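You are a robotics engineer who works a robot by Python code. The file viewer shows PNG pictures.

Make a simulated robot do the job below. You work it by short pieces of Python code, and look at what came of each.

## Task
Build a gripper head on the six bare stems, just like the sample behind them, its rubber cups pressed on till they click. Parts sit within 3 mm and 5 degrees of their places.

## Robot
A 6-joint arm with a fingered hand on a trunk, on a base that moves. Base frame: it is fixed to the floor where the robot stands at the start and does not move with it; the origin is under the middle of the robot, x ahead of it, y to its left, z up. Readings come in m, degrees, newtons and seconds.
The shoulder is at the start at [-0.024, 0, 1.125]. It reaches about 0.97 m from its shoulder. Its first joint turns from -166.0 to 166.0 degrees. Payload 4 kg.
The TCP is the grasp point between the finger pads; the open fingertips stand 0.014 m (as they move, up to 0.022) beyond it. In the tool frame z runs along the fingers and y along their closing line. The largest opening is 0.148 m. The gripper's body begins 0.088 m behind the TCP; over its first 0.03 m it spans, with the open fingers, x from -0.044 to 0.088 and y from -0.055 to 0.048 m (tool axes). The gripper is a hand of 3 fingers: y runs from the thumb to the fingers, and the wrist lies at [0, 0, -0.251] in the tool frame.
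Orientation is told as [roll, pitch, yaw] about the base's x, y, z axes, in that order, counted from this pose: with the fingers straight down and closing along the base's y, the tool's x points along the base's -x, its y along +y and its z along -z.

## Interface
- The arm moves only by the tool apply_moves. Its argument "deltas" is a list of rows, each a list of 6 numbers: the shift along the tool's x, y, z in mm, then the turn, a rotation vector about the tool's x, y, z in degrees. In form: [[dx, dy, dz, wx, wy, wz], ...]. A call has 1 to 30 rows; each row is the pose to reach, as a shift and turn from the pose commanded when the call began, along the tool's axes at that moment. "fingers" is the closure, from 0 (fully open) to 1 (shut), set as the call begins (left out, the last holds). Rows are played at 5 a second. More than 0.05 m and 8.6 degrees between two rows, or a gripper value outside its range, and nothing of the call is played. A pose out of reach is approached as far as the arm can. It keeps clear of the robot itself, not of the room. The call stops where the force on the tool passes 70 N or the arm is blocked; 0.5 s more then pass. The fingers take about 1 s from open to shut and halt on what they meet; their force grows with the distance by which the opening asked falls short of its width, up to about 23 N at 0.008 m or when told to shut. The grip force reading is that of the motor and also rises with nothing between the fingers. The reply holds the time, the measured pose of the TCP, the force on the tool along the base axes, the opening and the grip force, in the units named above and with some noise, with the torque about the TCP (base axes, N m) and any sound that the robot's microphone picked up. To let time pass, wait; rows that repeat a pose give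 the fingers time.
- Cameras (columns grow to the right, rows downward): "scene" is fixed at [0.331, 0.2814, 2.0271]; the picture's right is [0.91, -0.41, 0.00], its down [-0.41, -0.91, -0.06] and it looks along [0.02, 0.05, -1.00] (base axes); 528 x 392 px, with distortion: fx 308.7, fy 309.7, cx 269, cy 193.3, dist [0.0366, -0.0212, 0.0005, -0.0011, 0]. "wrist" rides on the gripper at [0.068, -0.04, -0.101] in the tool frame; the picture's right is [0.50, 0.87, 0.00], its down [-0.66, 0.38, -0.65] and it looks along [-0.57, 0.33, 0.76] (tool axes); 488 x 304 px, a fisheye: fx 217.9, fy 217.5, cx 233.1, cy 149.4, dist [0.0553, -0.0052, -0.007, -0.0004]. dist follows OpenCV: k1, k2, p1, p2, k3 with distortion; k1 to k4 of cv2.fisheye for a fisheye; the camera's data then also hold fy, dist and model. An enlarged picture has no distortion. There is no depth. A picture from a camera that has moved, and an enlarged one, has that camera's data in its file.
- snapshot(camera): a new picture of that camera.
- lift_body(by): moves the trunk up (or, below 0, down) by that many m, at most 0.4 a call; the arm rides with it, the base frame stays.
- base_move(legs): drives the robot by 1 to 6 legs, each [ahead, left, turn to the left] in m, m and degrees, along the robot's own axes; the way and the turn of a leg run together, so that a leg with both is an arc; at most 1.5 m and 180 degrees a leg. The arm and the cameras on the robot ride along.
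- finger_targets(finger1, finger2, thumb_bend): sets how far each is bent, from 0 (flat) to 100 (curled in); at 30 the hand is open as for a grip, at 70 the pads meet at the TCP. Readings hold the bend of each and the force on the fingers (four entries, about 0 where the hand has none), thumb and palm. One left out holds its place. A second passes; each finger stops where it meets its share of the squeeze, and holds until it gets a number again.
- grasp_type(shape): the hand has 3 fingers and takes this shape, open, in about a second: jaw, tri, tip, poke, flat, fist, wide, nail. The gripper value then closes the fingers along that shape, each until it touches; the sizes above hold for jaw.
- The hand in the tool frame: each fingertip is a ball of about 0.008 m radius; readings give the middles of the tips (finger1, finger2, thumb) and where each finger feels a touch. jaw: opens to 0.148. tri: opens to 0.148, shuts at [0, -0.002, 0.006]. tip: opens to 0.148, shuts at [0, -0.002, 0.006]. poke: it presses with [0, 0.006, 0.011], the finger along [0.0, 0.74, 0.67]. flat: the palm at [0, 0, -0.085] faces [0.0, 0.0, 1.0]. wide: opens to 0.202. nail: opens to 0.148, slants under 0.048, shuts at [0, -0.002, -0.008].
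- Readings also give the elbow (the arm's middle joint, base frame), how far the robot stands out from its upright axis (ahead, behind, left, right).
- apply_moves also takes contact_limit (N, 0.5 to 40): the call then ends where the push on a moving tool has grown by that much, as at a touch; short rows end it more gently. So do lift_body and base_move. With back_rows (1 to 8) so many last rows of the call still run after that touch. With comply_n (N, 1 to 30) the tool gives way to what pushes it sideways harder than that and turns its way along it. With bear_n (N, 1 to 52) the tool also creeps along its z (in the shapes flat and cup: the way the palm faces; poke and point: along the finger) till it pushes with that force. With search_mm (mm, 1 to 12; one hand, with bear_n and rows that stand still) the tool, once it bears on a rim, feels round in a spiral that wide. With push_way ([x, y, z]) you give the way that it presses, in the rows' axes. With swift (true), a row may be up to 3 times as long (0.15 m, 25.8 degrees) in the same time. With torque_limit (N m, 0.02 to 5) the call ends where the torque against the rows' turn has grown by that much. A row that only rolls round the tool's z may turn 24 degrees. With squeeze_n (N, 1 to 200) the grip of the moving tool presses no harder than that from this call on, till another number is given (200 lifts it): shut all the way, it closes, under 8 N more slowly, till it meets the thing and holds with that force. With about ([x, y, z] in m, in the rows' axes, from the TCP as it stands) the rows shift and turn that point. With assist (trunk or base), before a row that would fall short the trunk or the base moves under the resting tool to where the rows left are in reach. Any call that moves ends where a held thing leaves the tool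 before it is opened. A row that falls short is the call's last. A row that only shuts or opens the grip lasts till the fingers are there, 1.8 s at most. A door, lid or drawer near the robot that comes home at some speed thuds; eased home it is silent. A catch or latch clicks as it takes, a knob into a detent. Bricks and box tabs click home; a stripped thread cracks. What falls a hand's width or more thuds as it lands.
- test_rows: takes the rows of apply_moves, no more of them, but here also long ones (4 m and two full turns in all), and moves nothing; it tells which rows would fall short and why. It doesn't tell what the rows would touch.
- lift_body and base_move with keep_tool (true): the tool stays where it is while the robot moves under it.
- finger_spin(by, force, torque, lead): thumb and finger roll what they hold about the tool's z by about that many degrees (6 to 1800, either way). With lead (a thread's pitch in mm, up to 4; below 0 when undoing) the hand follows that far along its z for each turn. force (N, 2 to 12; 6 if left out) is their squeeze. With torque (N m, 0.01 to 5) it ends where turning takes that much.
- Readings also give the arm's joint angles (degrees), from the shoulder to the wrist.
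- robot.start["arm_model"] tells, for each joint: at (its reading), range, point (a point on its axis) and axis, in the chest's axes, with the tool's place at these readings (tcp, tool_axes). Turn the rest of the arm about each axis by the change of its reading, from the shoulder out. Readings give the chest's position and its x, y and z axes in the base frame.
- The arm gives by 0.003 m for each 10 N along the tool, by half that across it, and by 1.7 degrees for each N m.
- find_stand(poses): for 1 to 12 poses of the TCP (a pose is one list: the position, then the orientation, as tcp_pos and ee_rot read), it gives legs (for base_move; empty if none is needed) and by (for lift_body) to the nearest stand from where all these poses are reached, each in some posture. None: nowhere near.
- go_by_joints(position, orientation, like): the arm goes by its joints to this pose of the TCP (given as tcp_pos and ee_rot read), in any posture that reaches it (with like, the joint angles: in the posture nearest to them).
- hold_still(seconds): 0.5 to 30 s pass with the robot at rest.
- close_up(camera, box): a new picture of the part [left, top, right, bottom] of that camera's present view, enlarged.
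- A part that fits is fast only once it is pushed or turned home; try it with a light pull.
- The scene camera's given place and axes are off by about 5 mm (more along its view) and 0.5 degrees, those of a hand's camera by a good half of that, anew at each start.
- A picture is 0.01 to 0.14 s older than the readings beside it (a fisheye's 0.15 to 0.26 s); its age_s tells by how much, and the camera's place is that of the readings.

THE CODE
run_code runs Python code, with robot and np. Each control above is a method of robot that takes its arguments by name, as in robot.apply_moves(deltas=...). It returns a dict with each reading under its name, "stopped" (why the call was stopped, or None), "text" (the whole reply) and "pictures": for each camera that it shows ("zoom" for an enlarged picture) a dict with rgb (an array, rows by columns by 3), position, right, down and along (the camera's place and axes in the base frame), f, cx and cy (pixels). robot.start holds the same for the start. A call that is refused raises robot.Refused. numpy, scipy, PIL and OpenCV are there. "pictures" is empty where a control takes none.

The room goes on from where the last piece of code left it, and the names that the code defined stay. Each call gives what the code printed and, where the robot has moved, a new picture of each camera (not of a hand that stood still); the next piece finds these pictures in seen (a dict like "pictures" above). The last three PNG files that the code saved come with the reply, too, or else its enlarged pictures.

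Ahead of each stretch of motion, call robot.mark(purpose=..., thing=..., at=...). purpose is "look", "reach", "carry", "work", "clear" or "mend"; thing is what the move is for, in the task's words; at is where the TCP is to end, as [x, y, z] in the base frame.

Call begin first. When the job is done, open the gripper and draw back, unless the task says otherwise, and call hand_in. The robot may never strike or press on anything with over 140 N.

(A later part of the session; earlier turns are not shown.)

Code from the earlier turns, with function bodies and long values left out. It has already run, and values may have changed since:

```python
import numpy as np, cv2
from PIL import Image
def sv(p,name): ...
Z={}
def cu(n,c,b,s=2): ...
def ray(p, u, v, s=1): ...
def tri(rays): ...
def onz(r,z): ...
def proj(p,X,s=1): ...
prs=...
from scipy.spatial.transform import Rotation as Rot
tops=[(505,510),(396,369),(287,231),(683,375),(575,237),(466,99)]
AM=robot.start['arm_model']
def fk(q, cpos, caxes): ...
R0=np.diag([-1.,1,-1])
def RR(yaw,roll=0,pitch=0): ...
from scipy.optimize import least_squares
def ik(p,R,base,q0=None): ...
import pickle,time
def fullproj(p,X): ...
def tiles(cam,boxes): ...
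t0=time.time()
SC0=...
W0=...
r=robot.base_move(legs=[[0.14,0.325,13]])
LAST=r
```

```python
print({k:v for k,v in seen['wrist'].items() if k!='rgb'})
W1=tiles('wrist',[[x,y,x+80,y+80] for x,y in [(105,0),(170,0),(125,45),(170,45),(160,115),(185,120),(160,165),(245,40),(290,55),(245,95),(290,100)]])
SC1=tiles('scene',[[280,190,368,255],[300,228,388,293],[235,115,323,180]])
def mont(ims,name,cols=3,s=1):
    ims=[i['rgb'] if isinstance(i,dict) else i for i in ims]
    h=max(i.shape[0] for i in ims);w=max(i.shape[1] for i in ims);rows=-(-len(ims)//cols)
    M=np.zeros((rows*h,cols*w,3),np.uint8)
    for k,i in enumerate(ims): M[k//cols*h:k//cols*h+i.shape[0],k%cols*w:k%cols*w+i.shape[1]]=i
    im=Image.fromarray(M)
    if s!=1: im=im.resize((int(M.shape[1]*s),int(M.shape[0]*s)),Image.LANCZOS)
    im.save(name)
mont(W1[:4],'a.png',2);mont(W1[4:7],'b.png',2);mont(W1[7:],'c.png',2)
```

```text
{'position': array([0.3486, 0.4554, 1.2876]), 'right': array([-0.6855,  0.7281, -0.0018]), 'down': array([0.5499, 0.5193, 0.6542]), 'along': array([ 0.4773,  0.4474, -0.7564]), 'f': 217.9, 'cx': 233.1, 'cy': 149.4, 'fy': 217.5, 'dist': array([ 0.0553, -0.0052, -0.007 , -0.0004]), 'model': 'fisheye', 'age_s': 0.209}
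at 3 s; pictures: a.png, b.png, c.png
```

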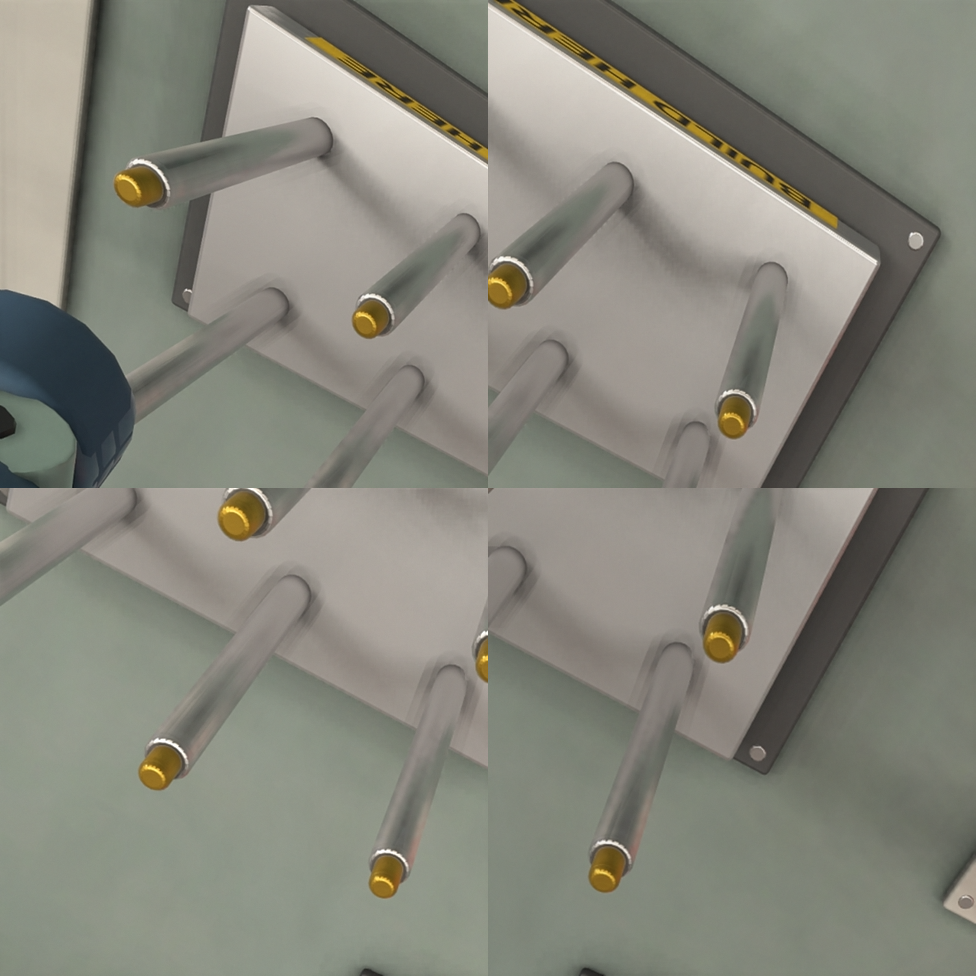

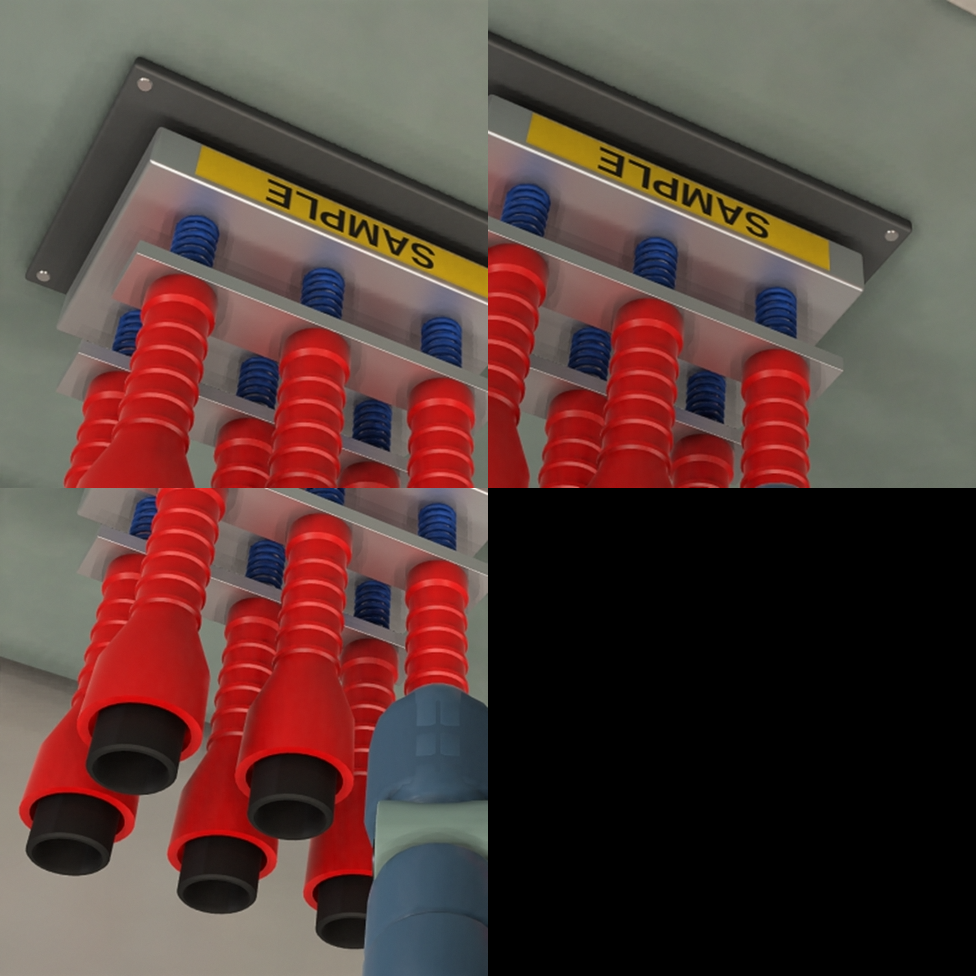

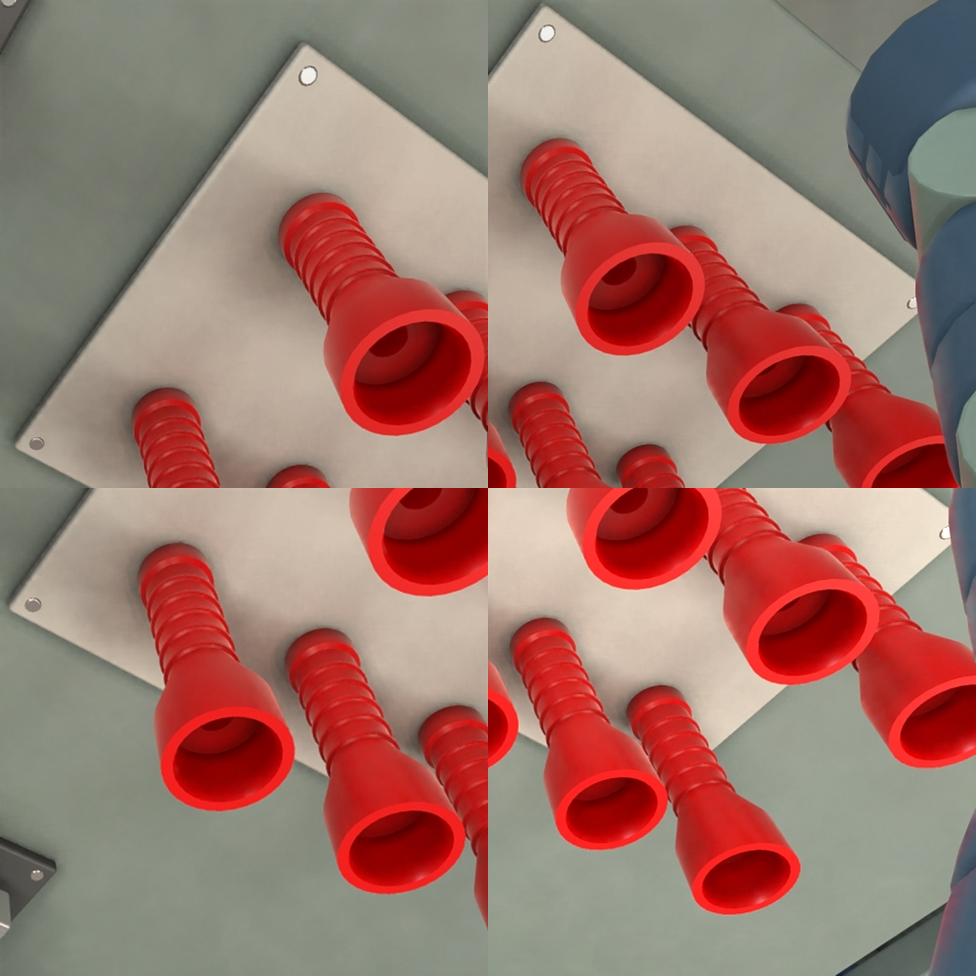

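```python
VIEWS={}
def addview(name,cam,tl):
    p=tl[0];R=np.stack([p['right'],p['down'],p['along']],1);U,_,Vt=np.linalg.svd(R)
    if name in VIEWS: VIEWS[name]['tiles']+=list(tl)
    else: VIEWS[name]=dict(cam=cam,R=U@Vt,t=np.array(p['position']),tiles=list(tl))
addview('s','scene',SC0+SC1);addview('w0','wrist',W0);addview('w1','wrist',W1)
def nrm(p,u,v,s=1):
    u=(u+0.5)/s-0.5; v=(v+0.5)/s-0.5
    return np.array([(u-p['cx'])/p['f'],(v-p['cy'])/p['f']])
PO=[]
def po(view,name,p,uv,s=1): PO.append((view,name,nrm(p,*uv,s)))
for n,a,b in [('tipFR',(291,256),(467,700)),('tipFM',(237,187),(653,741)),('tipBR',(366,198),(345,830)),('tipBM',(313,130),(516,861)),('tipBL',(259,62),(680,893)),('scrFR',(273,354),(244,201)),('scrFL',(117,153),(740,341)),('scrBR',(399,257),(95,462))]:
    po('s',n,Z['stems'],a);po('w0',n,Z['w_stems'],b,2)
po('s','tipFL',Z['stems'],(183,119));po('s','scrBL',Z['stems'],(242,58))
for n,a,b in prs[:7]+[('h1a',(170,149),(729,537)),('h1b',(206,117),(699,633)),('h1c',(242,84),(673,717)),('h2a',(266,271),(335,434)),('h2b',(302,237),(333,545)),('h2c',(338,203),(332,640))]:
    po('s',n,Z['tray'],a);po('w0',n,Z['w_tray'],b,2)
for n,k,uv in [('tipFR',0,(128,187)),('tipFM',0,(370,322)),('tipFL',1,(245,423)),('scrFL',1,(428,241)),('tipBM',2,(154,288)),('tipBL',2,(384,395)),('scrBL',3,(269,265)),('smFR',4,(145,84)),('smBR',4,(42,275)),('smFL',5,(403,235)),('rFR',7,(308,75)),('rBR',7,(37,443))]:
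    po('w1',n,W1[k],uv)
for n,uv in [('rFR',(517,716)),('rBR',(813,493))]: po('s',n,Z['reds'],uv,2)
for n,uv in [('smFL',(243,415)),('smFR',(522,767)),('smBR',(745,598))]: po('s',n,Z['sample2'],uv,2)
for n,uv in [('smFR',(258,128)),('smFL',(636,204)),('smBR',(127,275))]: po('w0',n,Z['w_sample'],uv,2)
def vray(v,xy,R=None,t=None):
    R=VIEWS[v]['R'] if R is None else R;t=VIEWS[v]['t'] if t is None else t
    d=R@np.r_[xy,1];return t,d/np.linalg.norm(d)
names=sorted({o[1] for o in PO})
X0={n:tri([vray(v,xy) for v,m,xy in PO if m==n])[0] for n in names}
def app(R,t,e): return R@Rot.from_rotvec(e[:3]).as_matrix(),t+R@e[3:]
def res(x):
    ew,es,e0,e1=x[:6],x[6:12],x[12:18],x[18:24];X=dict(zip(names,x[24:].reshape(-1,3)))
    ps={'s':app(VIEWS['s']['R'],VIEWS['s']['t'],es),'w0':app(*app(VIEWS['w0']['R'],VIEWS['w0']['t'],ew),e0),'w1':app(*app(VIEWS['w1']['R'],VIEWS['w1']['t'],ew),e1)}
    o=[]
    for v,n,xy in PO:
        c=ps[v][0].T@(X[n]-ps[v][1]);o+=list((c[:2]/c[2]-xy)/(0.0005 if v=='s' else 0.001))
    d=np.radians(1)
    o+=list(ew/([.3*d]*3+[.003]*3))+list(es/([.5*d]*3+[.005,.005,.01]))+list(e0/([.05*d]*3+[.0003]*3))+list(e1/([.05*d]*3+[.0003]*3))
    for grp in (['scrFR','scrFL','scrBR','scrBL','smFR','smFL','smBR'],['tFR','tFL','tBL','tBR','rFR','rBR'],[n for n in names if n[:3]=='tip'],[n for n in names if n[0]=='h']):
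        z=np.array([X[n][2] for n in grp]);o+=list((z-z.mean())/0.0002)
    return np.array(o)
s=least_squares(res,np.r_[np.zeros(24),np.concatenate([X0[n] for n in names])],x_scale=0.001)
print(s.cost,len(s.fun));x=s.x
cov=np.linalg.inv(s.jac.T@s.jac);sd=np.sqrt(np.diag(cov))
for k in range(4): print(np.degrees(x[6*k:6*k+3]),x[6*k+3:6*k+6]*1000,np.degrees(sd[6*k:6*k+3]),sd[6*k+3:6*k+6]*1000)
X1=dict(zip(names,x[24:].reshape(-1,3)))
for n in names: print(n,X1[n])
print(s.fun[:2*len(PO)].round(1))
EW=x[:6].copy();ES=x[6:12].copy()
```

```text
16.83731601086398 177
[-0.0617  0.1739 -0.108 ] [-1.1344 -0.3925  0.0162] [0.1149 0.1217 0.1094] [2.5723 2.6608 2.794 ]
[0.3736 0.4985 0.1914] [-2.4716 -1.1442 -2.6876] [0.1202 0.1551 0.1206] [3.1023 2.9207 3.3973]
[-0.0211 -0.0508 -0.0046] [ 0.0102 -0.0101 -0.0008] [0.0461 0.0453 0.0461] [0.2983 0.2956 0.295 ]
[0.0194 0.0556 0.0016] [-0.0216  0.0062  0.0009] [0.0465 0.0459 0.0463] [0.2977 0.2959 0.295 ]
h1a [0.502  0.2205 0.8355]
h1b [0.5614 0.2386 0.8355]
h1c [0.6215 0.2573 0.8355]
h2a [0.5466 0.0309 0.8355]
h2b [0.6066 0.0499 0.8355]
h2c [0.6666 0.0691 0.8355]
pin1 [ 0.5055 -0.0445  0.843 ]
pin2 [0.4932 0.0094 0.8419]
pin6 [0.4435 0.2253 0.8413]
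rBR [0.5188 0.6751 0.8282]
rFR [0.3379 0.6332 0.8282]
scrBL [0.5288 0.5617 0.8301]
scrBR [0.5769 0.3515 0.8301]
scrFL [0.3973 0.5319 0.8301]
scrFR [0.4452 0.3215 0.8301]
smBR [0.8064 0.611  0.8301]
smFL [0.6267 0.791  0.8301]
smFR [0.6747 0.5814 0.8301]
tBL [0.6797 0.3124 0.8282]
tBR [ 0.7573 -0.0213  0.8282]
tFL [0.4099 0.2508 0.8282]
tFR [ 0.4871 -0.083   0.8282]
tipBL [0.5061 0.51   1.0213]
tipBM [0.5208 0.4494 1.0213]
tipBR [0.5345 0.3886 1.0214]
tipFL [0.4399 0.4948 1.0214]
tipFM [0.4534 0.4347 1.0214]
tipFR [0.4679 0.3729 1.0215]
[ 0.2  1.  -0.7 -0.3 -1.5 -0.1  0.7 -1.5  0.8  0.2  0.7 -0.1 -0.1 -0.9  0.2  1.1 -0.7 -0.4  0.1 -0.2 -0.4  0.7  0.   0.8 -0.6 -0.2 -1.   0.6  0.
  0.3  0.2  0.3  0.3 -0.2  0.8 -0.4 -0.  -0.3 -0.1 -0.1  0.  -0.2 -0.1 -0.2  0.1  0.   0.1 -0.  -0.6 -0.5 -0.8  0.2 -0.2 -0.4 -0.3 -0.   0.6  0.5
  0.6 -0.   0.8  0.1  0.6 -0.3  0.   0.3  0.2  0.3  0.1 -0.4 -0.1 -0.5  0.2 -0.3  0.1 -0.5 -0.1 -0.2 -0.2 -0.1  0.1  0.2  0.2  0.  -0.2  0.6  0.2
  0.7  0.6  0.2 -1.3  1.   0.1 -0.2  0.4 -0.3 -0.3 -0.7 -0.6  0.1  0.4 -0.6  0.4 -0.1  0.4 -0.   0.4  0.2  0.3  0.   0.1 -0.2  0.4  0.1  0.2 -0.1
 -0.   0.4 -0.2 -0.2  0.4  0.2 -0.8 -0.2 -0.3  0.4  0.  -0.1]
at 3 s; pictures: none, as the robot has not moved
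```

```python
src=r'''
from scipy.ndimage import map_coordinates,gaussian_filter,gaussian_filter1d
def vpose(v):
    V=VIEWS[v]
    R,t=app(V['R'],V['t'],ES if V['cam']=='scene' else EW)
    return app(R,t,V.get('e',np.zeros(6)))
def cproj(v,p,X):
    R,t=vpose(v);c=(np.atleast_2d(X)-t)@R
    return np.stack([p['cx']+p['f']*c[:,0]/c[:,2],p['cy']+p['f']*c[:,1]/c[:,2]],-1)
def sdist(o,d,prof):
    # rays (o,d) in object frame (axis z); prof rows (z,r): signed horizontal distance to solid of revolution
    b=d[:,:2]/d[:,2:3];a=o[:2]-b*o[2]
    bb=(b*b).sum(1)+1e-12;zc=-(a*b).sum(1)/bb;h=np.linalg.norm(a+b*zc[:,None],axis=1)
    best=np.full(len(d),1e9)
    if len(prof)==1: return np.linalg.norm(a+b*prof[0][0],axis=1)-prof[0][1]
    for (z0,r0),(z1,r1) in zip(prof[:-1],prof[1:]):
        k=(r1-r0)/(z1-z0)
        den=np.sqrt(np.maximum(bb*(bb-k*k),1e-18))
        z=np.clip(zc+k*h/den,min(z0,z1),max(z0,z1))
        best=np.minimum(best,np.linalg.norm(a+b*z[:,None],axis=1)-(r0+k*(z-z0)))
    return best
FEAT={'blue':[-.7,-.3,1],'dark':[-.33,-.34,-.33],'red':[1,-.5,-.5],'brass':[.5,.5,-1],'bright':[.33,.34,.33]}
def edges(v,p,c,prof,feat,rng=6,thr=25,n=80,Ro=np.eye(3),keep=None):
    R,t=vpose(v);H,W=p['rgb'].shape[:2]
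    ang=np.linspace(0,2*np.pi,24)
    P=np.concatenate([np.stack([r*np.cos(ang),r*np.sin(ang),z+0*ang],1) for z,r in prof])@Ro.T+c
    if (((P-t)@R)[:,2]<0.02).any(): return np.zeros((0,2)),np.zeros((0,2))
    q=cproj(v,p,P);x0,y0=np.maximum(q.min(0)-5,0).astype(int);x1,y1=np.minimum(q.max(0)+6,[W,H]).astype(int)
    if x1-x0<6 or y1-y0<6: return np.zeros((0,2)),np.zeros((0,2))
    uu,vv=np.meshgrid(np.arange(x0,x1),np.arange(y0,y1))
    d=np.stack([(uu-p['cx'])/p['f'],(vv-p['cy'])/p['f'],np.ones(uu.shape)],-1).reshape(-1,3)@R.T@Ro
    S=sdist((t-c)@Ro,d,prof).reshape(uu.shape)
    cs,_=cv2.findContours((S<0).astype(np.uint8),cv2.RETR_EXTERNAL,cv2.CHAIN_APPROX_NONE)
    if not cs: return np.zeros((0,2)),np.zeros((0,2))
    C=max(cs,key=len)[:,0];C=C[np.linspace(0,len(C)-1,min(n,len(C))).astype(int)]
    gy,gx=np.gradient(S);F=gaussian_filter(p['rgb'].astype(float)@np.array(FEAT[feat]),0.8)
    ss=np.arange(-rng-3,rng+3.01,0.25);out=[]
    for i,j in C:
        g=np.array([gx[j,i],gy[j,i]]);gn=np.linalg.norm(g)
        if gn==0: continue
        nn=g/gn;b=np.array([i+x0,j+y0])-nn*S[j,i]/gn
        L=b+ss[:,None]*nn
        if L.min()<1 or L[:,0].max()>W-2 or L[:,1].max()>H-2: continue
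        f=map_coordinates(F,[L[:,1],L[:,0]],order=1);df=-gaussian_filter1d(f,3,order=1)
        k=12+np.argmax(df[12:-12])
        if k<=12 or k>=len(df)-13: continue
        if f[k-10]-f[k+10]<thr: continue
        den=df[k-1]-2*df[k]+df[k+1];off=0.5*(df[k-1]-df[k+1])/den if den else 0
        e=b+(ss[k]+off*.25)*nn
        if keep is not None and not keep(p,e,nn): continue
        out.append(e)
    out=np.array(out).reshape(-1,2)
    return (out-[p['cx'],p['cy']])/p['f'],out
def besttile(v,X):
    best=None;R,t=vpose(v)
    if ((X-t)@R)[2]<0.02: return None
    for p in VIEWS[v]['tiles']:
        u=cproj(v,p,X)[0];H,W=p['rgb'].shape[:2];m=min(u[0],W-u[0],u[1],H-u[1])
        if m>5 and (best is None or m>best[0]): best=(m,p)
    return None if best is None else best[1]
# shapes: function of dims -> profile
DIM=dict(ztray=0.8275,hs=0.037,rs=0.0098,hc=0.042,rc=0.016,ztip=1.0213,rt=0.0039,ht=0.012,ct=0.001,zr=0.957,rr=0.021)
def profile(kind,D=None):
    D=D or DIM
    if kind=='spring': return [(D['ztray']+.001,D['rs']),(D['ztray']+D['hs']-.001,D['rs']),(D['ztray']+D['hs'],D['rs']-.001)]
    if kind=='cup': return [(D['ztray'],D['rc']),(D['ztray']+D['hc'],D['rc'])]
    if kind=='tip': return [(D['ztip']-D['ht'],D['rt']),(D['ztip']-D['ct'],D['rt']),(D['ztip'],D['rt']-D['ct'])]
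    if kind=='rim': return [(D['zr']-.012,D['rr']),(D['zr'],D['rr'])]
KF={'spring':'blue','cup':'dark','tip':'brass','rim':'red'}
OBJ={};EO={}
def measure(v,names,rng=6,show=None):
    ims=[]
    for n in names:
        kind,xy=OBJ[n];prof=profile(kind);X=np.r_[xy,(prof[0][0]+prof[-1][0])/2]
        p=besttile(v,X)
        if p is None: continue
        e,px=edges(v,p,np.r_[xy,0],prof,KF[kind],rng=rng,n=60)
        if len(e)>=15: EO[(v,n)]=e
        else: EO.pop((v,n),None)
        if show: ims.append(overlay(v,p,np.r_[xy,0],prof,px,v+' '+n))
    if show and ims: mont(ims,show,cols=6)
    return ims
def overlay(v,p,c,prof,px,txt='',Ro=np.eye(3),S=200):
    ang=np.linspace(0,2*np.pi,60)
    Q=[cproj(v,p,np.stack([r*np.cos(ang),r*np.sin(ang),z+0*ang],1)@Ro.T+c) for z,r in prof]
    A=np.concatenate(Q);m=(A.min(0)+A.max(0))/2;k=S/(1.4*(A.max(0)-A.min(0)).max())
    M=np.array([[k,0,S/2-k*m[0]],[0,k,S/2-k*m[1]]]);im=cv2.warpAffine(p['rgb'],M,(S,S),flags=cv2.INTER_CUBIC)
    for q in (Q[0],Q[-1]): cv2.polylines(im,[np.round(((q-m)*k+S/2)*16).astype(np.int32)],False,(0,255,0),1,cv2.LINE_AA,4)
    for e in px: cv2.circle(im,tuple(np.round(((e-m)*k+S/2)).astype(int)),1,(255,0,255),-1)
    cv2.putText(im,txt,(2,12),0,.45,(255,255,0),1)
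    return im
'''
exec(src);open('/workdir/runs/start0/lib1.py','w').write(src)
def cray(v,p,uv,s=1):
    R,t=vpose(v);d=R@np.r_[nrm(p,*uv,s),1];return t,d/np.linalg.norm(d)
for i,p in enumerate([(194,200),(229,237),(276,124),(301,106),(333,285),(273,330)]): OBJ['s%d'%i]=('spring',onz(cray('s',Z['tray'],p),0.8645)[:2])
for i,p in enumerate([(243,184),(296,165),(333,139),(391,229),(364,255),(313,315)]): OBJ['c%d'%i]=('cup',onz(cray('s',Z['tray'],p),0.8695)[:2])
for i,p in enumerate(tops): OBJ['r%d'%i]=('rim',onz(cray('s',Z['reds'],p,2),0.957)[:2])
ST=['FR','FM','FL','BR','BM','BL']
for n in ST: OBJ[n]=('tip',X1['tip'+n][:2])
for v,f in zip(['s','w0','w1'],'abc'): measure(v,list(OBJ),show=f+'.png')
```

```text
at 3 s; pictures: a.png, b.png, c.png
```

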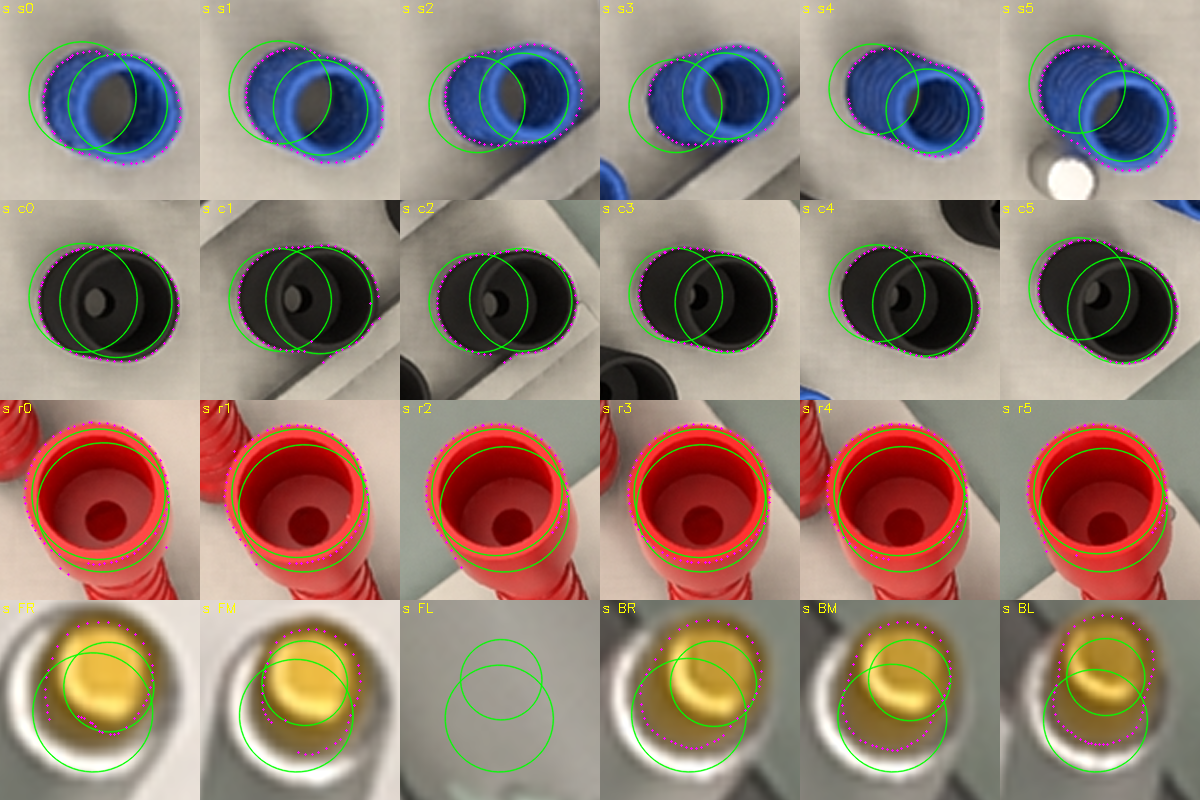

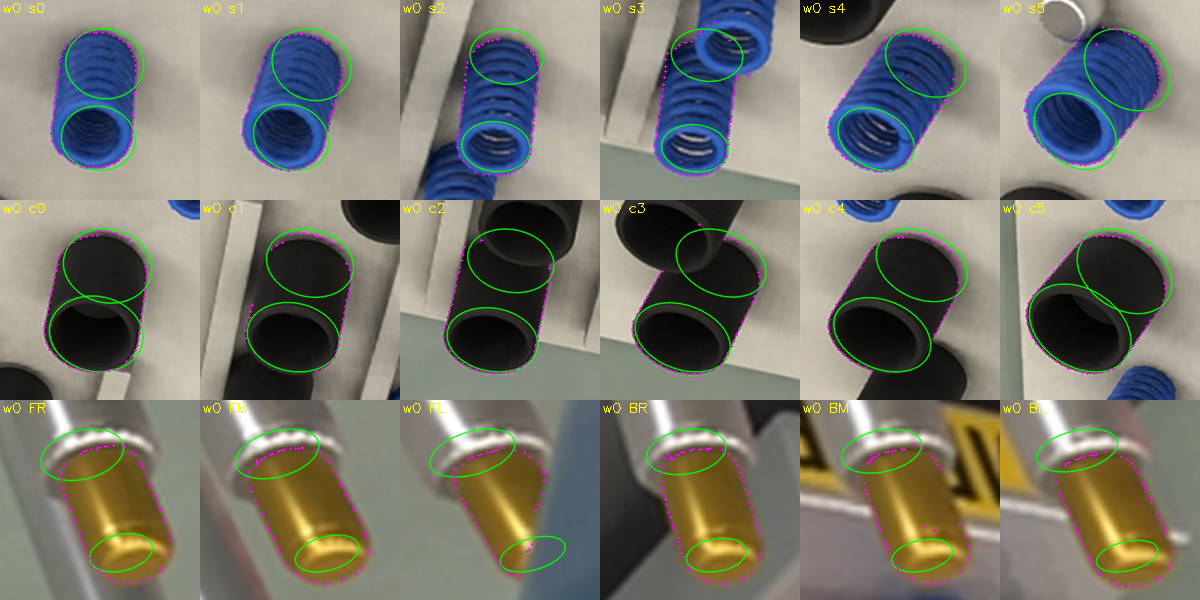

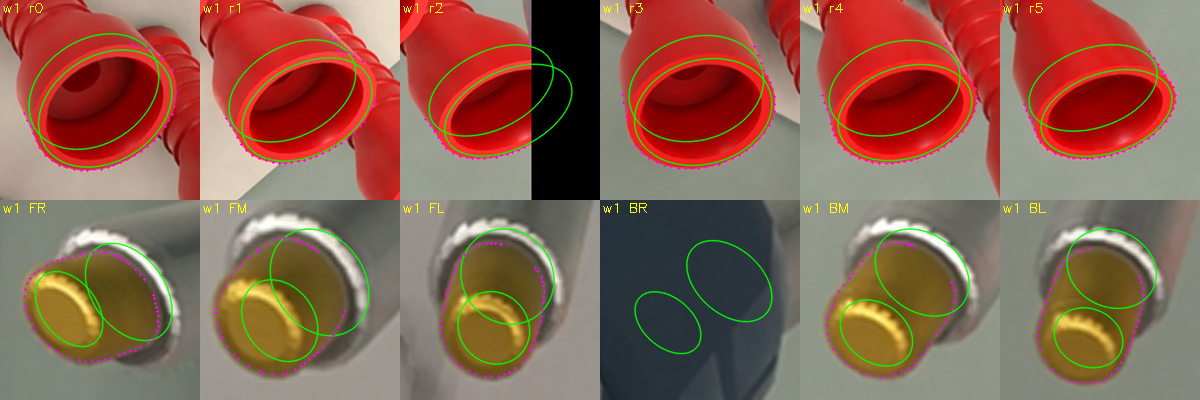

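```python
VIEWS['s']['tiles']=SC0+SC1[:2]
src=r'''
PTS=dict(X1)
for n in list(PTS):
    if n[:3]=='tip': del PTS[n]
PO=[o for o in PO if o[1][:3]!='tip']
GRPS=[['scrFR','scrFL','scrBR','scrBL','smFR','smFL','smBR'],['tFR','tFL','tBL','tBR','rFR','rBR'],['h1a','h1b','h1c','h2a','h2b','h2c']]
EXTRA=[]
VSIG={'w0':(0.12,0.0015)}
def bundle(verbose=True,sig=(0.06,0.0004)):
    global EW,ES
    vs=[v for v in VIEWS if VIEWS[v]['cam']=='wrist' and (any(k[0]==v for k in EO) or any(o[0]==v for o in PO))]
    on=sorted({k[1] for k in EO});pn=list(PTS);dn=list(DIM)
    x0=np.concatenate([EW,ES]+[VIEWS[v].get('e',np.zeros(6)) for v in vs]+[OBJ[n][1] for n in on]+[PTS[n] for n in pn]+[[DIM[k] for k in dn]])
    D0=np.array([DIM[k] for k in dn]);d=np.radians(1)
    H={k:np.c_[e,np.ones(len(e))] for k,e in EO.items()}
    def un(x):
        i=12;E={}
        for v in vs: E[v]=x[i:i+6];i+=6
        O=dict(zip(on,x[i:i+2*len(on)].reshape(-1,2)));i+=2*len(on)
        P=dict(zip(pn,x[i:i+3*len(pn)].reshape(-1,3)));i+=3*len(pn)
        return x[:6],x[6:12],E,O,P,dict(zip(dn,x[i:]))
    def f(x,parts=False):
        ew,es,E,O,P,D=un(x)
        ps={v:app(*app(VIEWS[v]['R'],VIEWS[v]['t'],ew),E[v]) for v in vs};ps['s']=app(VIEWS['s']['R'],VIEWS['s']['t'],es)
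        o=[];rep={}
        for (v,n),h in H.items():
            R,t=ps[v];pr=profile(OBJ[n][0],D);c=np.r_[O[n],0]
            r=sdist(t-c,h@R.T,pr);dist=np.linalg.norm(t-[*O[n],pr[-1][0]])
            r=r/(dist*(0.0004 if v=='s' else 0.0008));rep[(v,n)]=np.median(np.abs(r))
            o.append(r/np.sqrt(np.sqrt(1+r*r))*0.4)
        for v,n,xy in PO:
            c=ps[v][0].T@(P[n]-ps[v][1]);o.append((c[:2]/c[2]-xy)/(0.0005 if v=='s' else 0.001))
        o+=[ew/([.3*d]*3+[.003]*3),es/([.5*d]*3+[.005,.005,.01])]
        for v in vs:
            sg=VSIG.get(v,sig);o.append(E[v]/([sg[0]*d]*3+[sg[1]]*3))
        for g in GRPS:
            z=np.array([P[n][2] for n in g]);o.append((z-z.mean())/0.0002)
        o.append((np.array([D[k] for k in dn])-D0)/0.01)
        for g in EXTRA: o.append(np.atleast_1d(g(ew,es,E,O,P,D)))
        return rep if parts else np.concatenate(o)
    s=least_squares(f,x0,x_scale=0.001,max_nfev=12,method='trf')
    ew,es,E,O,P,D=un(s.x);EW=ew.copy();ES=es.copy()
    for v in vs: VIEWS[v]['e']=E[v].copy()
    for n in on: OBJ[n]=(OBJ[n][0],O[n].copy())
    PTS.update(P);DIM.update(D)
    sd=np.sqrt(np.diag(np.linalg.pinv(s.jac.T@s.jac)))
    if verbose:
        print('cost',round(s.cost,1),len(s.fun))
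        print('EW',np.degrees(EW[:3]),EW[3:]*1000,'sd',np.degrees(sd[:3]).round(2),(sd[3:6]*1000).round(1));print('ES',np.degrees(ES[:3]),ES[3:]*1000)
        for v in vs: print(v,np.degrees(E[v][:3]).round(2),(E[v][3:]*1000).round(2))
        print({k:round(float(v),4) for k,v in DIM.items()})
        print('bad',{k:round(v,1) for k,v in f(s.x,True).items() if v>1.2})
'''
exec(src);open('lib2.py','w').write(src)
t0=time.time()
for it in range(2):
    for v in ['s','w0','w1']: measure(v,[n for n in OBJ if (v,n) not in [('w1','BR'),('w0','FL')]],rng=6 if it==0 else 3)
    bundle(it==1)
print(time.time()-t0)
for v,f in zip(['s','w0','w1'],'abc'): measure(v,[n for n in OBJ if (v,n) not in [('w1','BR'),('w0','FL')]],rng=3,show=f+'.png')
for n in OBJ: print(n,OBJ[n][1])
for n in PTS: print(n,PTS[n])
```

```text
cost 66.8 2841
EW [0.0449 0.1417 0.0029] [ 0.1072 -0.2926  0.1318] sd [0.1  0.14 0.15] [2.6 2.6 2.6]
ES [0.3867 0.2887 0.304 ] [ 0.4584 -0.5072 -1.9354]
w0 [-0.05 -0.04 -0.05] [-0.08 -0.31  0.39]
w1 [0.01 0.02 0.01] [ 0.01  0.02 -0.03]
{'ztray': 0.8302, 'hs': 0.0344, 'rs': 0.0095, 'hc': 0.04, 'rc': 0.0159, 'ztip': 1.0228, 'rt': 0.0037, 'ht': 0.0116, 'ct': 0.0016, 'zr': 0.9561, 'rr': 0.0222}
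bad {}
58.820582151412964
s0 [0.4971 0.1512]
s1 [0.5174 0.0921]
s2 [0.6314 0.1949]
s3 [0.67   0.2016]
s4 [ 0.6087 -0.0144]
s5 [ 0.5161 -0.0326]
c0 [0.5599 0.1441]
c1 [0.63   0.1391]
c2 [0.6849 0.148 ]
c3 [0.7019 0.019 ]
c4 [0.6579 0.0037]
c5 [ 0.5689 -0.0346]
r0 [0.3693 0.6845]
r1 [0.3513 0.7631]
r2 [0.3334 0.8416]
r3 [0.4675 0.7069]
r4 [0.4495 0.7852]
r5 [0.4315 0.8638]
FR [0.4668 0.3737]
FM [0.4529 0.4345]
FL [0.4391 0.4952]
BR [0.5336 0.3889]
BM [0.5197 0.4497]
BL [0.5058 0.5104]
h1a [0.5001 0.2206 0.8365]
h1b [0.5593 0.2385 0.8365]
h1c [0.6192 0.2571 0.8365]
h2a [0.5443 0.0316 0.8365]
h2b [0.604  0.0504 0.8365]
h2c [0.6638 0.0695 0.8365]
pin1 [ 0.5027 -0.0432  0.8452]
pin2 [0.4906 0.0104 0.844 ]
pin6 [0.4418 0.2254 0.8423]
rBR [0.5174 0.6746 0.8291]
rFR [0.3368 0.6334 0.8291]
scrBL [0.5276 0.5618 0.8298]
scrBR [0.5754 0.3515 0.8297]
scrFL [0.3962 0.5323 0.8297]
scrFR [0.444  0.3218 0.8297]
smBR [0.8048 0.6102 0.8297]
smFL [0.6259 0.7906 0.8297]
smFR [0.6734 0.581  0.8298]
tBL [0.6773 0.312  0.8291]
tBR [ 0.7539 -0.0206  0.8291]
tFL [0.4084 0.2509 0.8292]
tFR [ 0.4848 -0.0818  0.8292]
at 3 s; pictures: a.png, b.png, c.png
```

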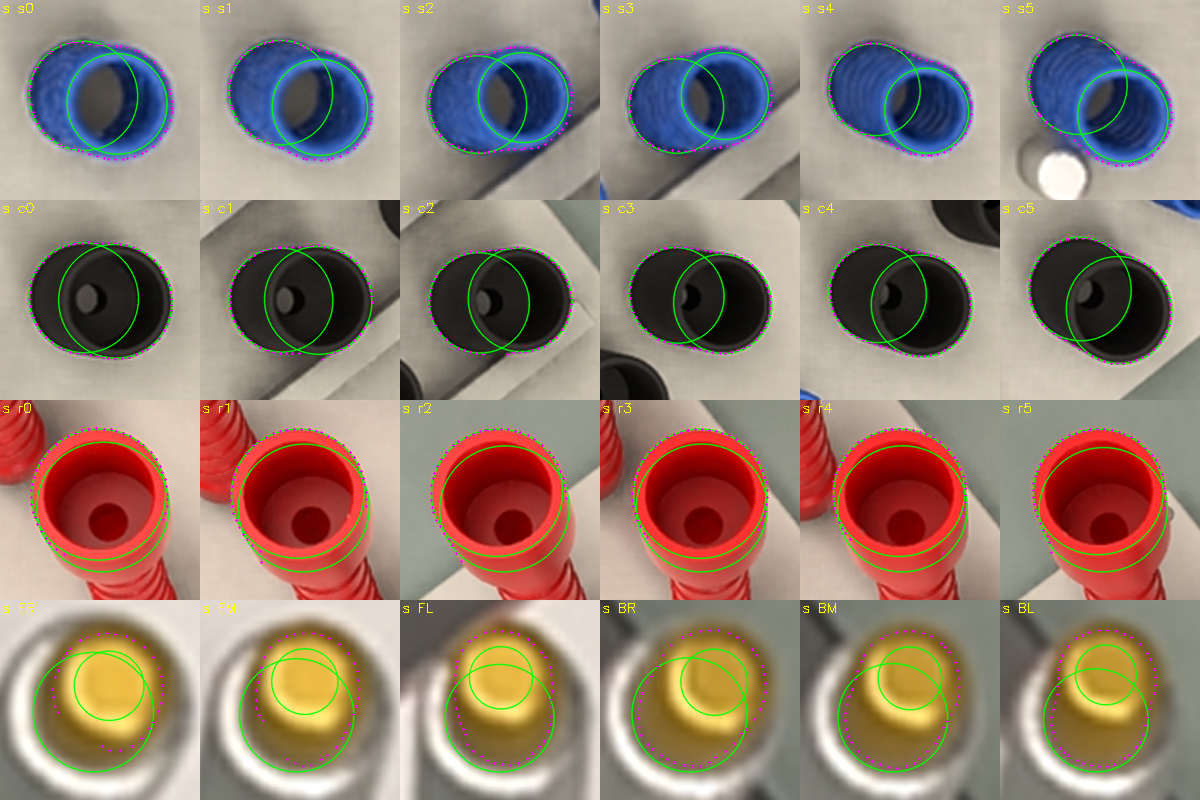

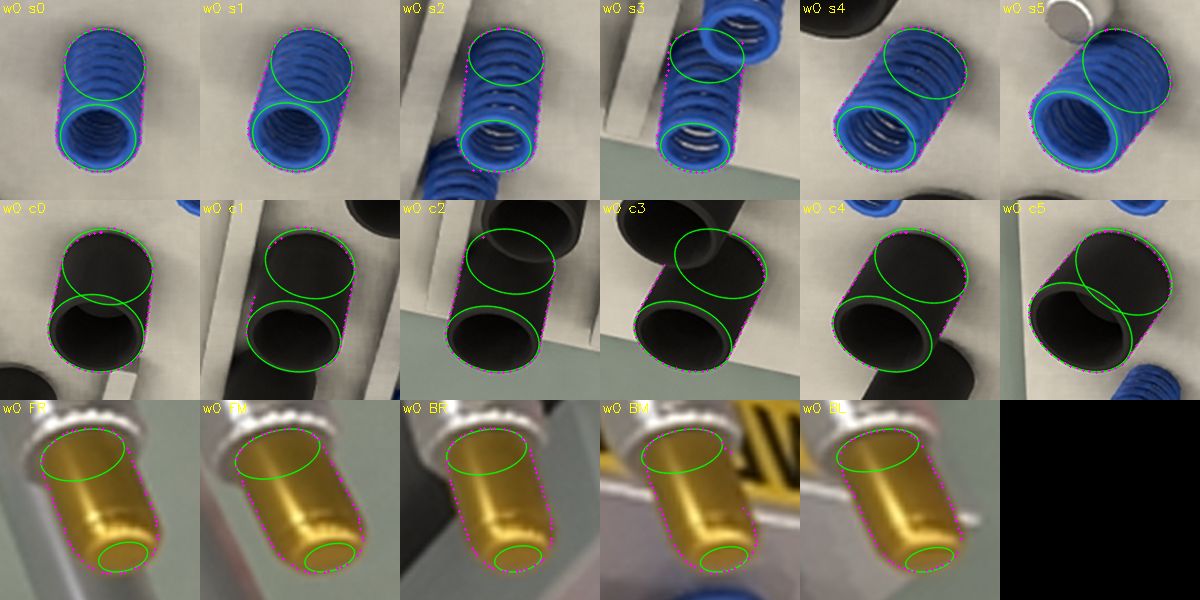

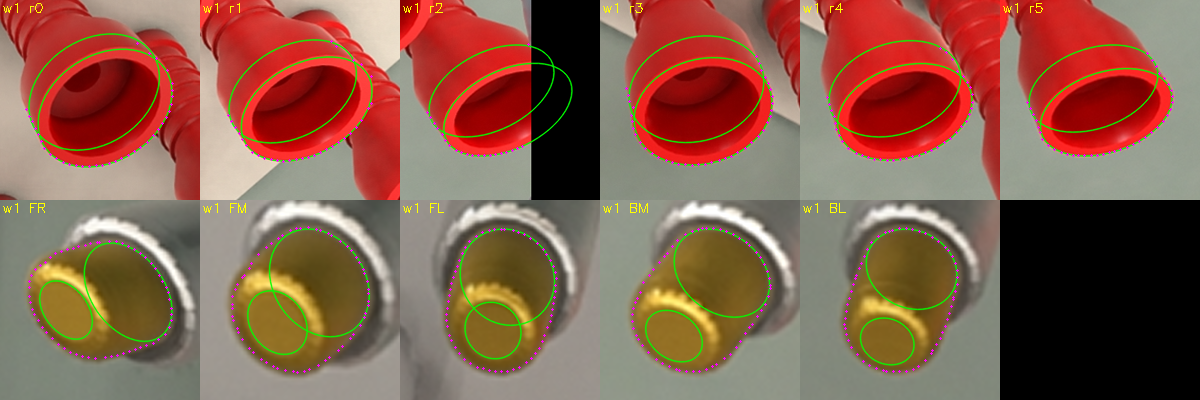

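```python
src=r'''
el=np.arccos(0.7561)
RM=np.array([[.5,np.sqrt(.75),0],[0,0,0],[-np.sin(el)*np.sqrt(.75),np.sin(el)*.5,np.cos(el)]]);RM[1]=np.cross(RM[2],RM[0]);RM=RM.T
TM=np.array([0.0678,-0.0394,-0.101])
def toolpose(R,t):
    Rt=R@RM.T;return t-Rt@TM,Rt
def campose(p):
    R=np.stack([p['right'],p['down'],p['along']],1);U,_,Vt=np.linalg.svd(R);return U@Vt,np.array(p['position'])
def rpy(R): return Rot.from_matrix(R@R0).as_euler('xyz',degrees=True)
LOG=[]
def meas(r):
    if r.get('pictures') and 'wrist' in r['pictures']:
        p,R=toolpose(*campose(r['pictures']['wrist']));LOG.append((p,R,np.array(r['tcp_pos']),np.array(r['ee_rot'])));return p,R
    e=r['ee_rot'];return np.array(r['tcp_pos']),RR(e[2],e[0],e[1])
def rows_for(poses):
    p0,Rc=CMD
    return [[float(x) for x in np.r_[Rc.T@(p-p0)*1000,np.degrees(Rot.from_matrix(Rc.T@R).as_rotvec())]] for p,R in poses]
def short(r):
    p,R=MEAS
    print('t',r['time_s'],'stop',r['stopped'],'| cam-tcp',p,rpy(R).round(2),'| read',r['tcp_pos'],r['ee_rot'],'| cmd',CMD[0],'F',r['ft_force'],'T',r['wrist_torque'],'gap',r['finger_gap'],'grip',r['grip_force'],'ff',r['finger forces'])
    std=('time_s','tcp_pos','ee_rot','ft_force','wrist_torque','finger_gap','grip_force','shape','bend','finger forces','fingertips','joint angles','elbow','trunk travel','robot x','stands out','chest')
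    ex=[l for l in r['text'].split('\n') if not l.startswith(std)]
    if ex: print('  >>',' / '.join(ex))
def play(poses,quiet=False,**kw):
    global CMD,MEAS,LAST
    r=robot.apply_moves(deltas=rows_for(poses),**kw);LAST=r;MEAS=meas(r)
    if r['stopped'] or 'bear_n' in kw or 'comply_n' in kw: CMD=(MEAS[0].copy(),MEAS[1].copy())
    else: CMD=(np.array(poses[-1][0]),poses[-1][1].copy())
    if not quiet: short(r)
    return r
def curve(pts,rad=0.05):
    # polyline with rounded corners
    pts=[np.array(p,float) for p in pts];out=[pts[0]]
    for a,b,c in zip(pts[:-2],pts[1:-1],pts[2:]):
        la,lc=np.linalg.norm(a-b),np.linalg.norm(c-b)
        ra=min(rad,la*(0.95 if a is pts[0] else .5));rc=min(rad,lc*(0.95 if c is pts[-1] else .5))
        A=b+(a-b)*ra/la;C=b+(c-b)*rc/lc
        for s in np.linspace(0,1,20): out.append((1-s)**2*A+2*s*(1-s)*b+s*s*C)
    out.append(pts[-1]);return np.array(out)
def path(pts,R1,step=0.042,rad=0.05,turn=(0,1),ease=(2,2),n=None):
    p0,Rc=CMD;C=curve([p0]+list(pts),rad)
    L=np.r_[0,np.cumsum(np.linalg.norm(np.diff(C,axis=0),axis=1)+1e-9)]
    w=Rot.from_matrix(Rc.T@R1).as_rotvec()
    for N in range(n or 1,31):
        k=np.arange(N)+.5;v=np.minimum(1,np.minimum((k+.25)/(ease[0]+1e-6),(N-k+.25)/(ease[1]+1e-6)))
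        s=np.cumsum(v)/v.sum()
        u=np.clip((s-turn[0])/(turn[1]-turn[0]),0,1)
        if np.diff(np.r_[0,s]).max()*L[-1]<=step and np.degrees(np.linalg.norm(w))*np.diff(np.r_[0,u]).max()<=8.2: break
    else: raise ValueError('too long')
    return [(np.array([np.interp(a*L[-1],L,C[:,j]) for j in range(3)]),Rc@Rot.from_rotvec(w*b).as_matrix()) for a,b in zip(s,u)]
def test(poses):
    print(robot.test_rows(deltas=rows_for(poses))['text'])
def grab(name,pts,size=80):
    # enlarged wrist tiles around 3D points, from where the hand stands
    base=robot.snapshot(camera='wrist')['pictures']['wrist'];done=[];out=[]
    for X in pts:
        u=fullproj(base,np.array(X))[0]
        if not(10<u[0]<478 and 5<u[1]<299): continue
        if any(np.abs(u-d).max()<size*0.22 for d in done): continue
        x=int(np.clip(u[0]-size/2,0,488-size));y=int(np.clip(u[1]-size/2,0,304-size))
        out+=tiles('wrist',[[x,y,x+size,y+size]]);done.append(np.array([x+size/2,y+size/2]))
    addview(name,'wrist',out);return out
def P3(n):
    pr=profile(OBJ[n][0]);return np.r_[OBJ[n][1],(pr[0][0]+pr[-1][0])/2]
'''
exec(src);open('lib3.py','w').write(src)
MEAS=toolpose(*campose(seen['wrist']));CMD=(MEAS[0].copy(),MEAS[1].copy());print(MEAS[0],rpy(MEAS[1]))
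m=toolpose(*campose(robot.start['pictures']['wrist']));print(m[0],rpy(m[1]))
rails=[[onz(cray('s',Z['trayA'],p,2),0.84)[:2] for p in pp] for pp in [[(701,493),(932,310)],[(802,624),(1036,440)]]];print(rails)
def fclear(n,yaw,others,rtip,ztip):
    c=OBJ[n][1];best=1
    for a in (30,150,-90):
        d=np.array([np.cos(np.radians(yaw+a)),np.sin(np.radians(yaw+a))])
        for m in others:
            if m==n: continue
            pr=profile(OBJ[m][0]);h=max(0,pr[-1][0]-ztip)
            for hh in (0,h): best=min(best,np.linalg.norm(c+d*(rtip+.35*hh)-OBJ[m][1])-pr[0][1]-0.011)
    return best
yaws=np.arange(-107,14,10)
print('   ',yaws)
rem=['s%d'%i for i in range(6)]+['c%d'%i for i in range(6)]
for n in rem[:6]: print(n,np.array([fclear(n,y,rem,0.024,0.854)*1000 for y in yaws]).round(0))
for n in rem[6:]: print(n,np.array([fclear(n,y,rem[6:],0.031,0.862)*1000 for y in yaws]).round(0))
pp=path([[0.46,0.30,1.16],[0.4971,0.1512,1.02],[0.4971,0.1512,0.915]],RR(-77),rad=0.1,turn=(0,.9));print(len(pp));test(pp)
for p,R in pp: print(p,rpy(R).round(1))
```

```text
[0.4056 0.5092 1.1866] [-0.1009 -0.0336 13.2718]
[0.3328 0.0914 1.1872] [0.0021 0.0071 0.0591]
[[array([0.5912, 0.1669]), array([0.6974, 0.1917])], [array([0.604 , 0.1083]), array([0.7112, 0.1327])]]
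    [-107  -97  -87  -77  -67  -57  -47  -37  -27  -17   -7    3   13]
s0 [15. 14. 16. 18. 14. 10.  8.  7.  7. 10. 13. 16. 15.]
s1 [11. 11. 12. 14. 18. 16. 15. 14. 16. 18. 16. 13. 11.]
s2 [ 1.  5.  9. 12.  8.  3. -1. -6. -8. -9. -7. -3.  1.]
s3 [-1. -6. -8. -9. -7. -3.  2.  6. 11.  8.  4.  1. -1.]
s4 [  1.  -1.  -6.  -9. -12. -11.  -9.  -5.  -1.  -4.  -4.  -2.   1.]
s5 [11. 16. 16. 11.  6.  2. -2. -3. -3. -1.  2.  6. 11.]
c0 [26. 32. 30. 24. 19. 14. 11. 10. 10. 12. 16. 21. 26.]
c1 [ 6. 10. 10. 12. 14.  8.  2. -2. -5. -5. -3.  1.  6.]
c2 [ 2. -2. -5. -5. -3.  1.  6. 12. 18. 19. 14.  8.  2.]
c3 [  1.  -5. -10. -13. -14. -11.  -6.  -1.   5.  11.  12.   7.   1.]
c4 [ -6.  -1.   5.  11.  12.   7.   1.  -5. -10. -13. -14. -11.  -6.]
c5 [39. 43. 47. 52. 58. 53. 48. 43. 39. 37. 36. 37. 39.]
14
every row is in reach
fingertips at the last pose, as now bent (base frame): [[0.521, 0.229, 0.909], [0.553, 0.09, 0.909], [0.417, 0.132, 0.909]]
[0.4095 0.4944 1.1847] [-0.1 -0.  10.3]
[0.4184 0.4599 1.1803] [-0.1 -0.   3.2]
[0.4287 0.4205 1.1753] [-0.1 -0.  -4.8]
[0.4389 0.3811 1.1699] [ -0.1  -0.  -12.8]
[0.4489 0.3425 1.1605] [ -0.1  -0.  -20.8]
[0.4584 0.3054 1.1458] [ -0.   -0.  -28.9]
[0.4673 0.2706 1.1261] [ -0.   -0.  -36.9]
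[0.4753 0.2386 1.1018] [ -0.   -0.  -44.9]
[0.4826 0.2095 1.0738] [ -0.   -0.  -52.9]
[0.4887 0.1848 1.0417] [ -0.  -0. -61.]
[0.4933 0.1665 1.0053] [ -0.  -0. -69.]
[0.4961 0.1553 0.966 ] [  0.   0. -77.]
[0.4971 0.1514 0.9304] [  0.   0. -77.]
[0.4971 0.1512 0.915 ] [  0.   0. -77.]
at 3 s; pictures: scene, wrist
```

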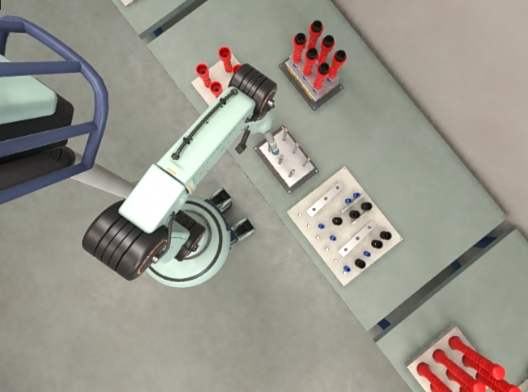

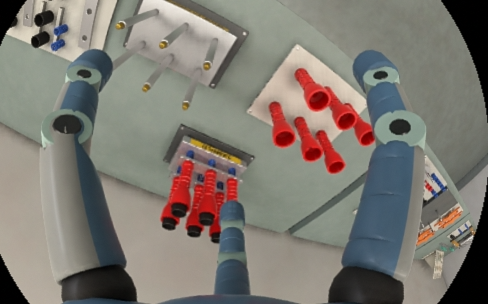

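```python
robot.mark(purpose='reach',thing='first spring',at=[0.4971,0.1512,0.862])
r=play(pp,fingers=0.75);print(r['fingertips'],r['bend'],r['joint angles'],r['chest position'],r['robot x, y, heading'])
T=grab('w2',[P3(n) for n in ['s0','s1','s2','s3','s4','s5','c0','c1','c3','c4','c5']]+[PTS[n] for n in ['h2a','h2c','h1c']])
print(len(T));mont(T,'a.png',3,0.8)
u=fullproj(seen['scene'],np.array([0.497,0.151,0.92]))[0].astype(int)
cu('b','scene',[u[0]-44,u[1]-32,u[0]+44,u[1]+33]);
```

```text
t 6.6 stop None | cam-tcp [0.496  0.1503 0.9148] [ -0.2   0.1 -76.9] | read [0.496, 0.1503, 0.9148] [-0.2, 0.1, -76.9] | cmd [0.4971 0.1512 0.915 ] F [0.6, -0.7, -0.6] T [0.01, 0.01, 0.0] gap 0.0361 grip 0.1 ff [0.0, 0.0, 0.1, 0.0, 0.0, 0.0]
  >> joints allow a turn about the tool's z of: [210.0, -130.0]
[[0.0217, 0.0128, 0.0063], [-0.023, 0.0128, 0.0053], [0.0002, -0.0269, 0.0057]] [60.0, 60.0, 60.0] [37.9, 25.5, 0.0, 113.1, 7.8, 35.9, -43.7] [0.0498, 0.3302, 1.1302] [0.1033, 0.3384, 13.4]
14
at 7 s; pictures: scene, wrist, a.png, b.png
```

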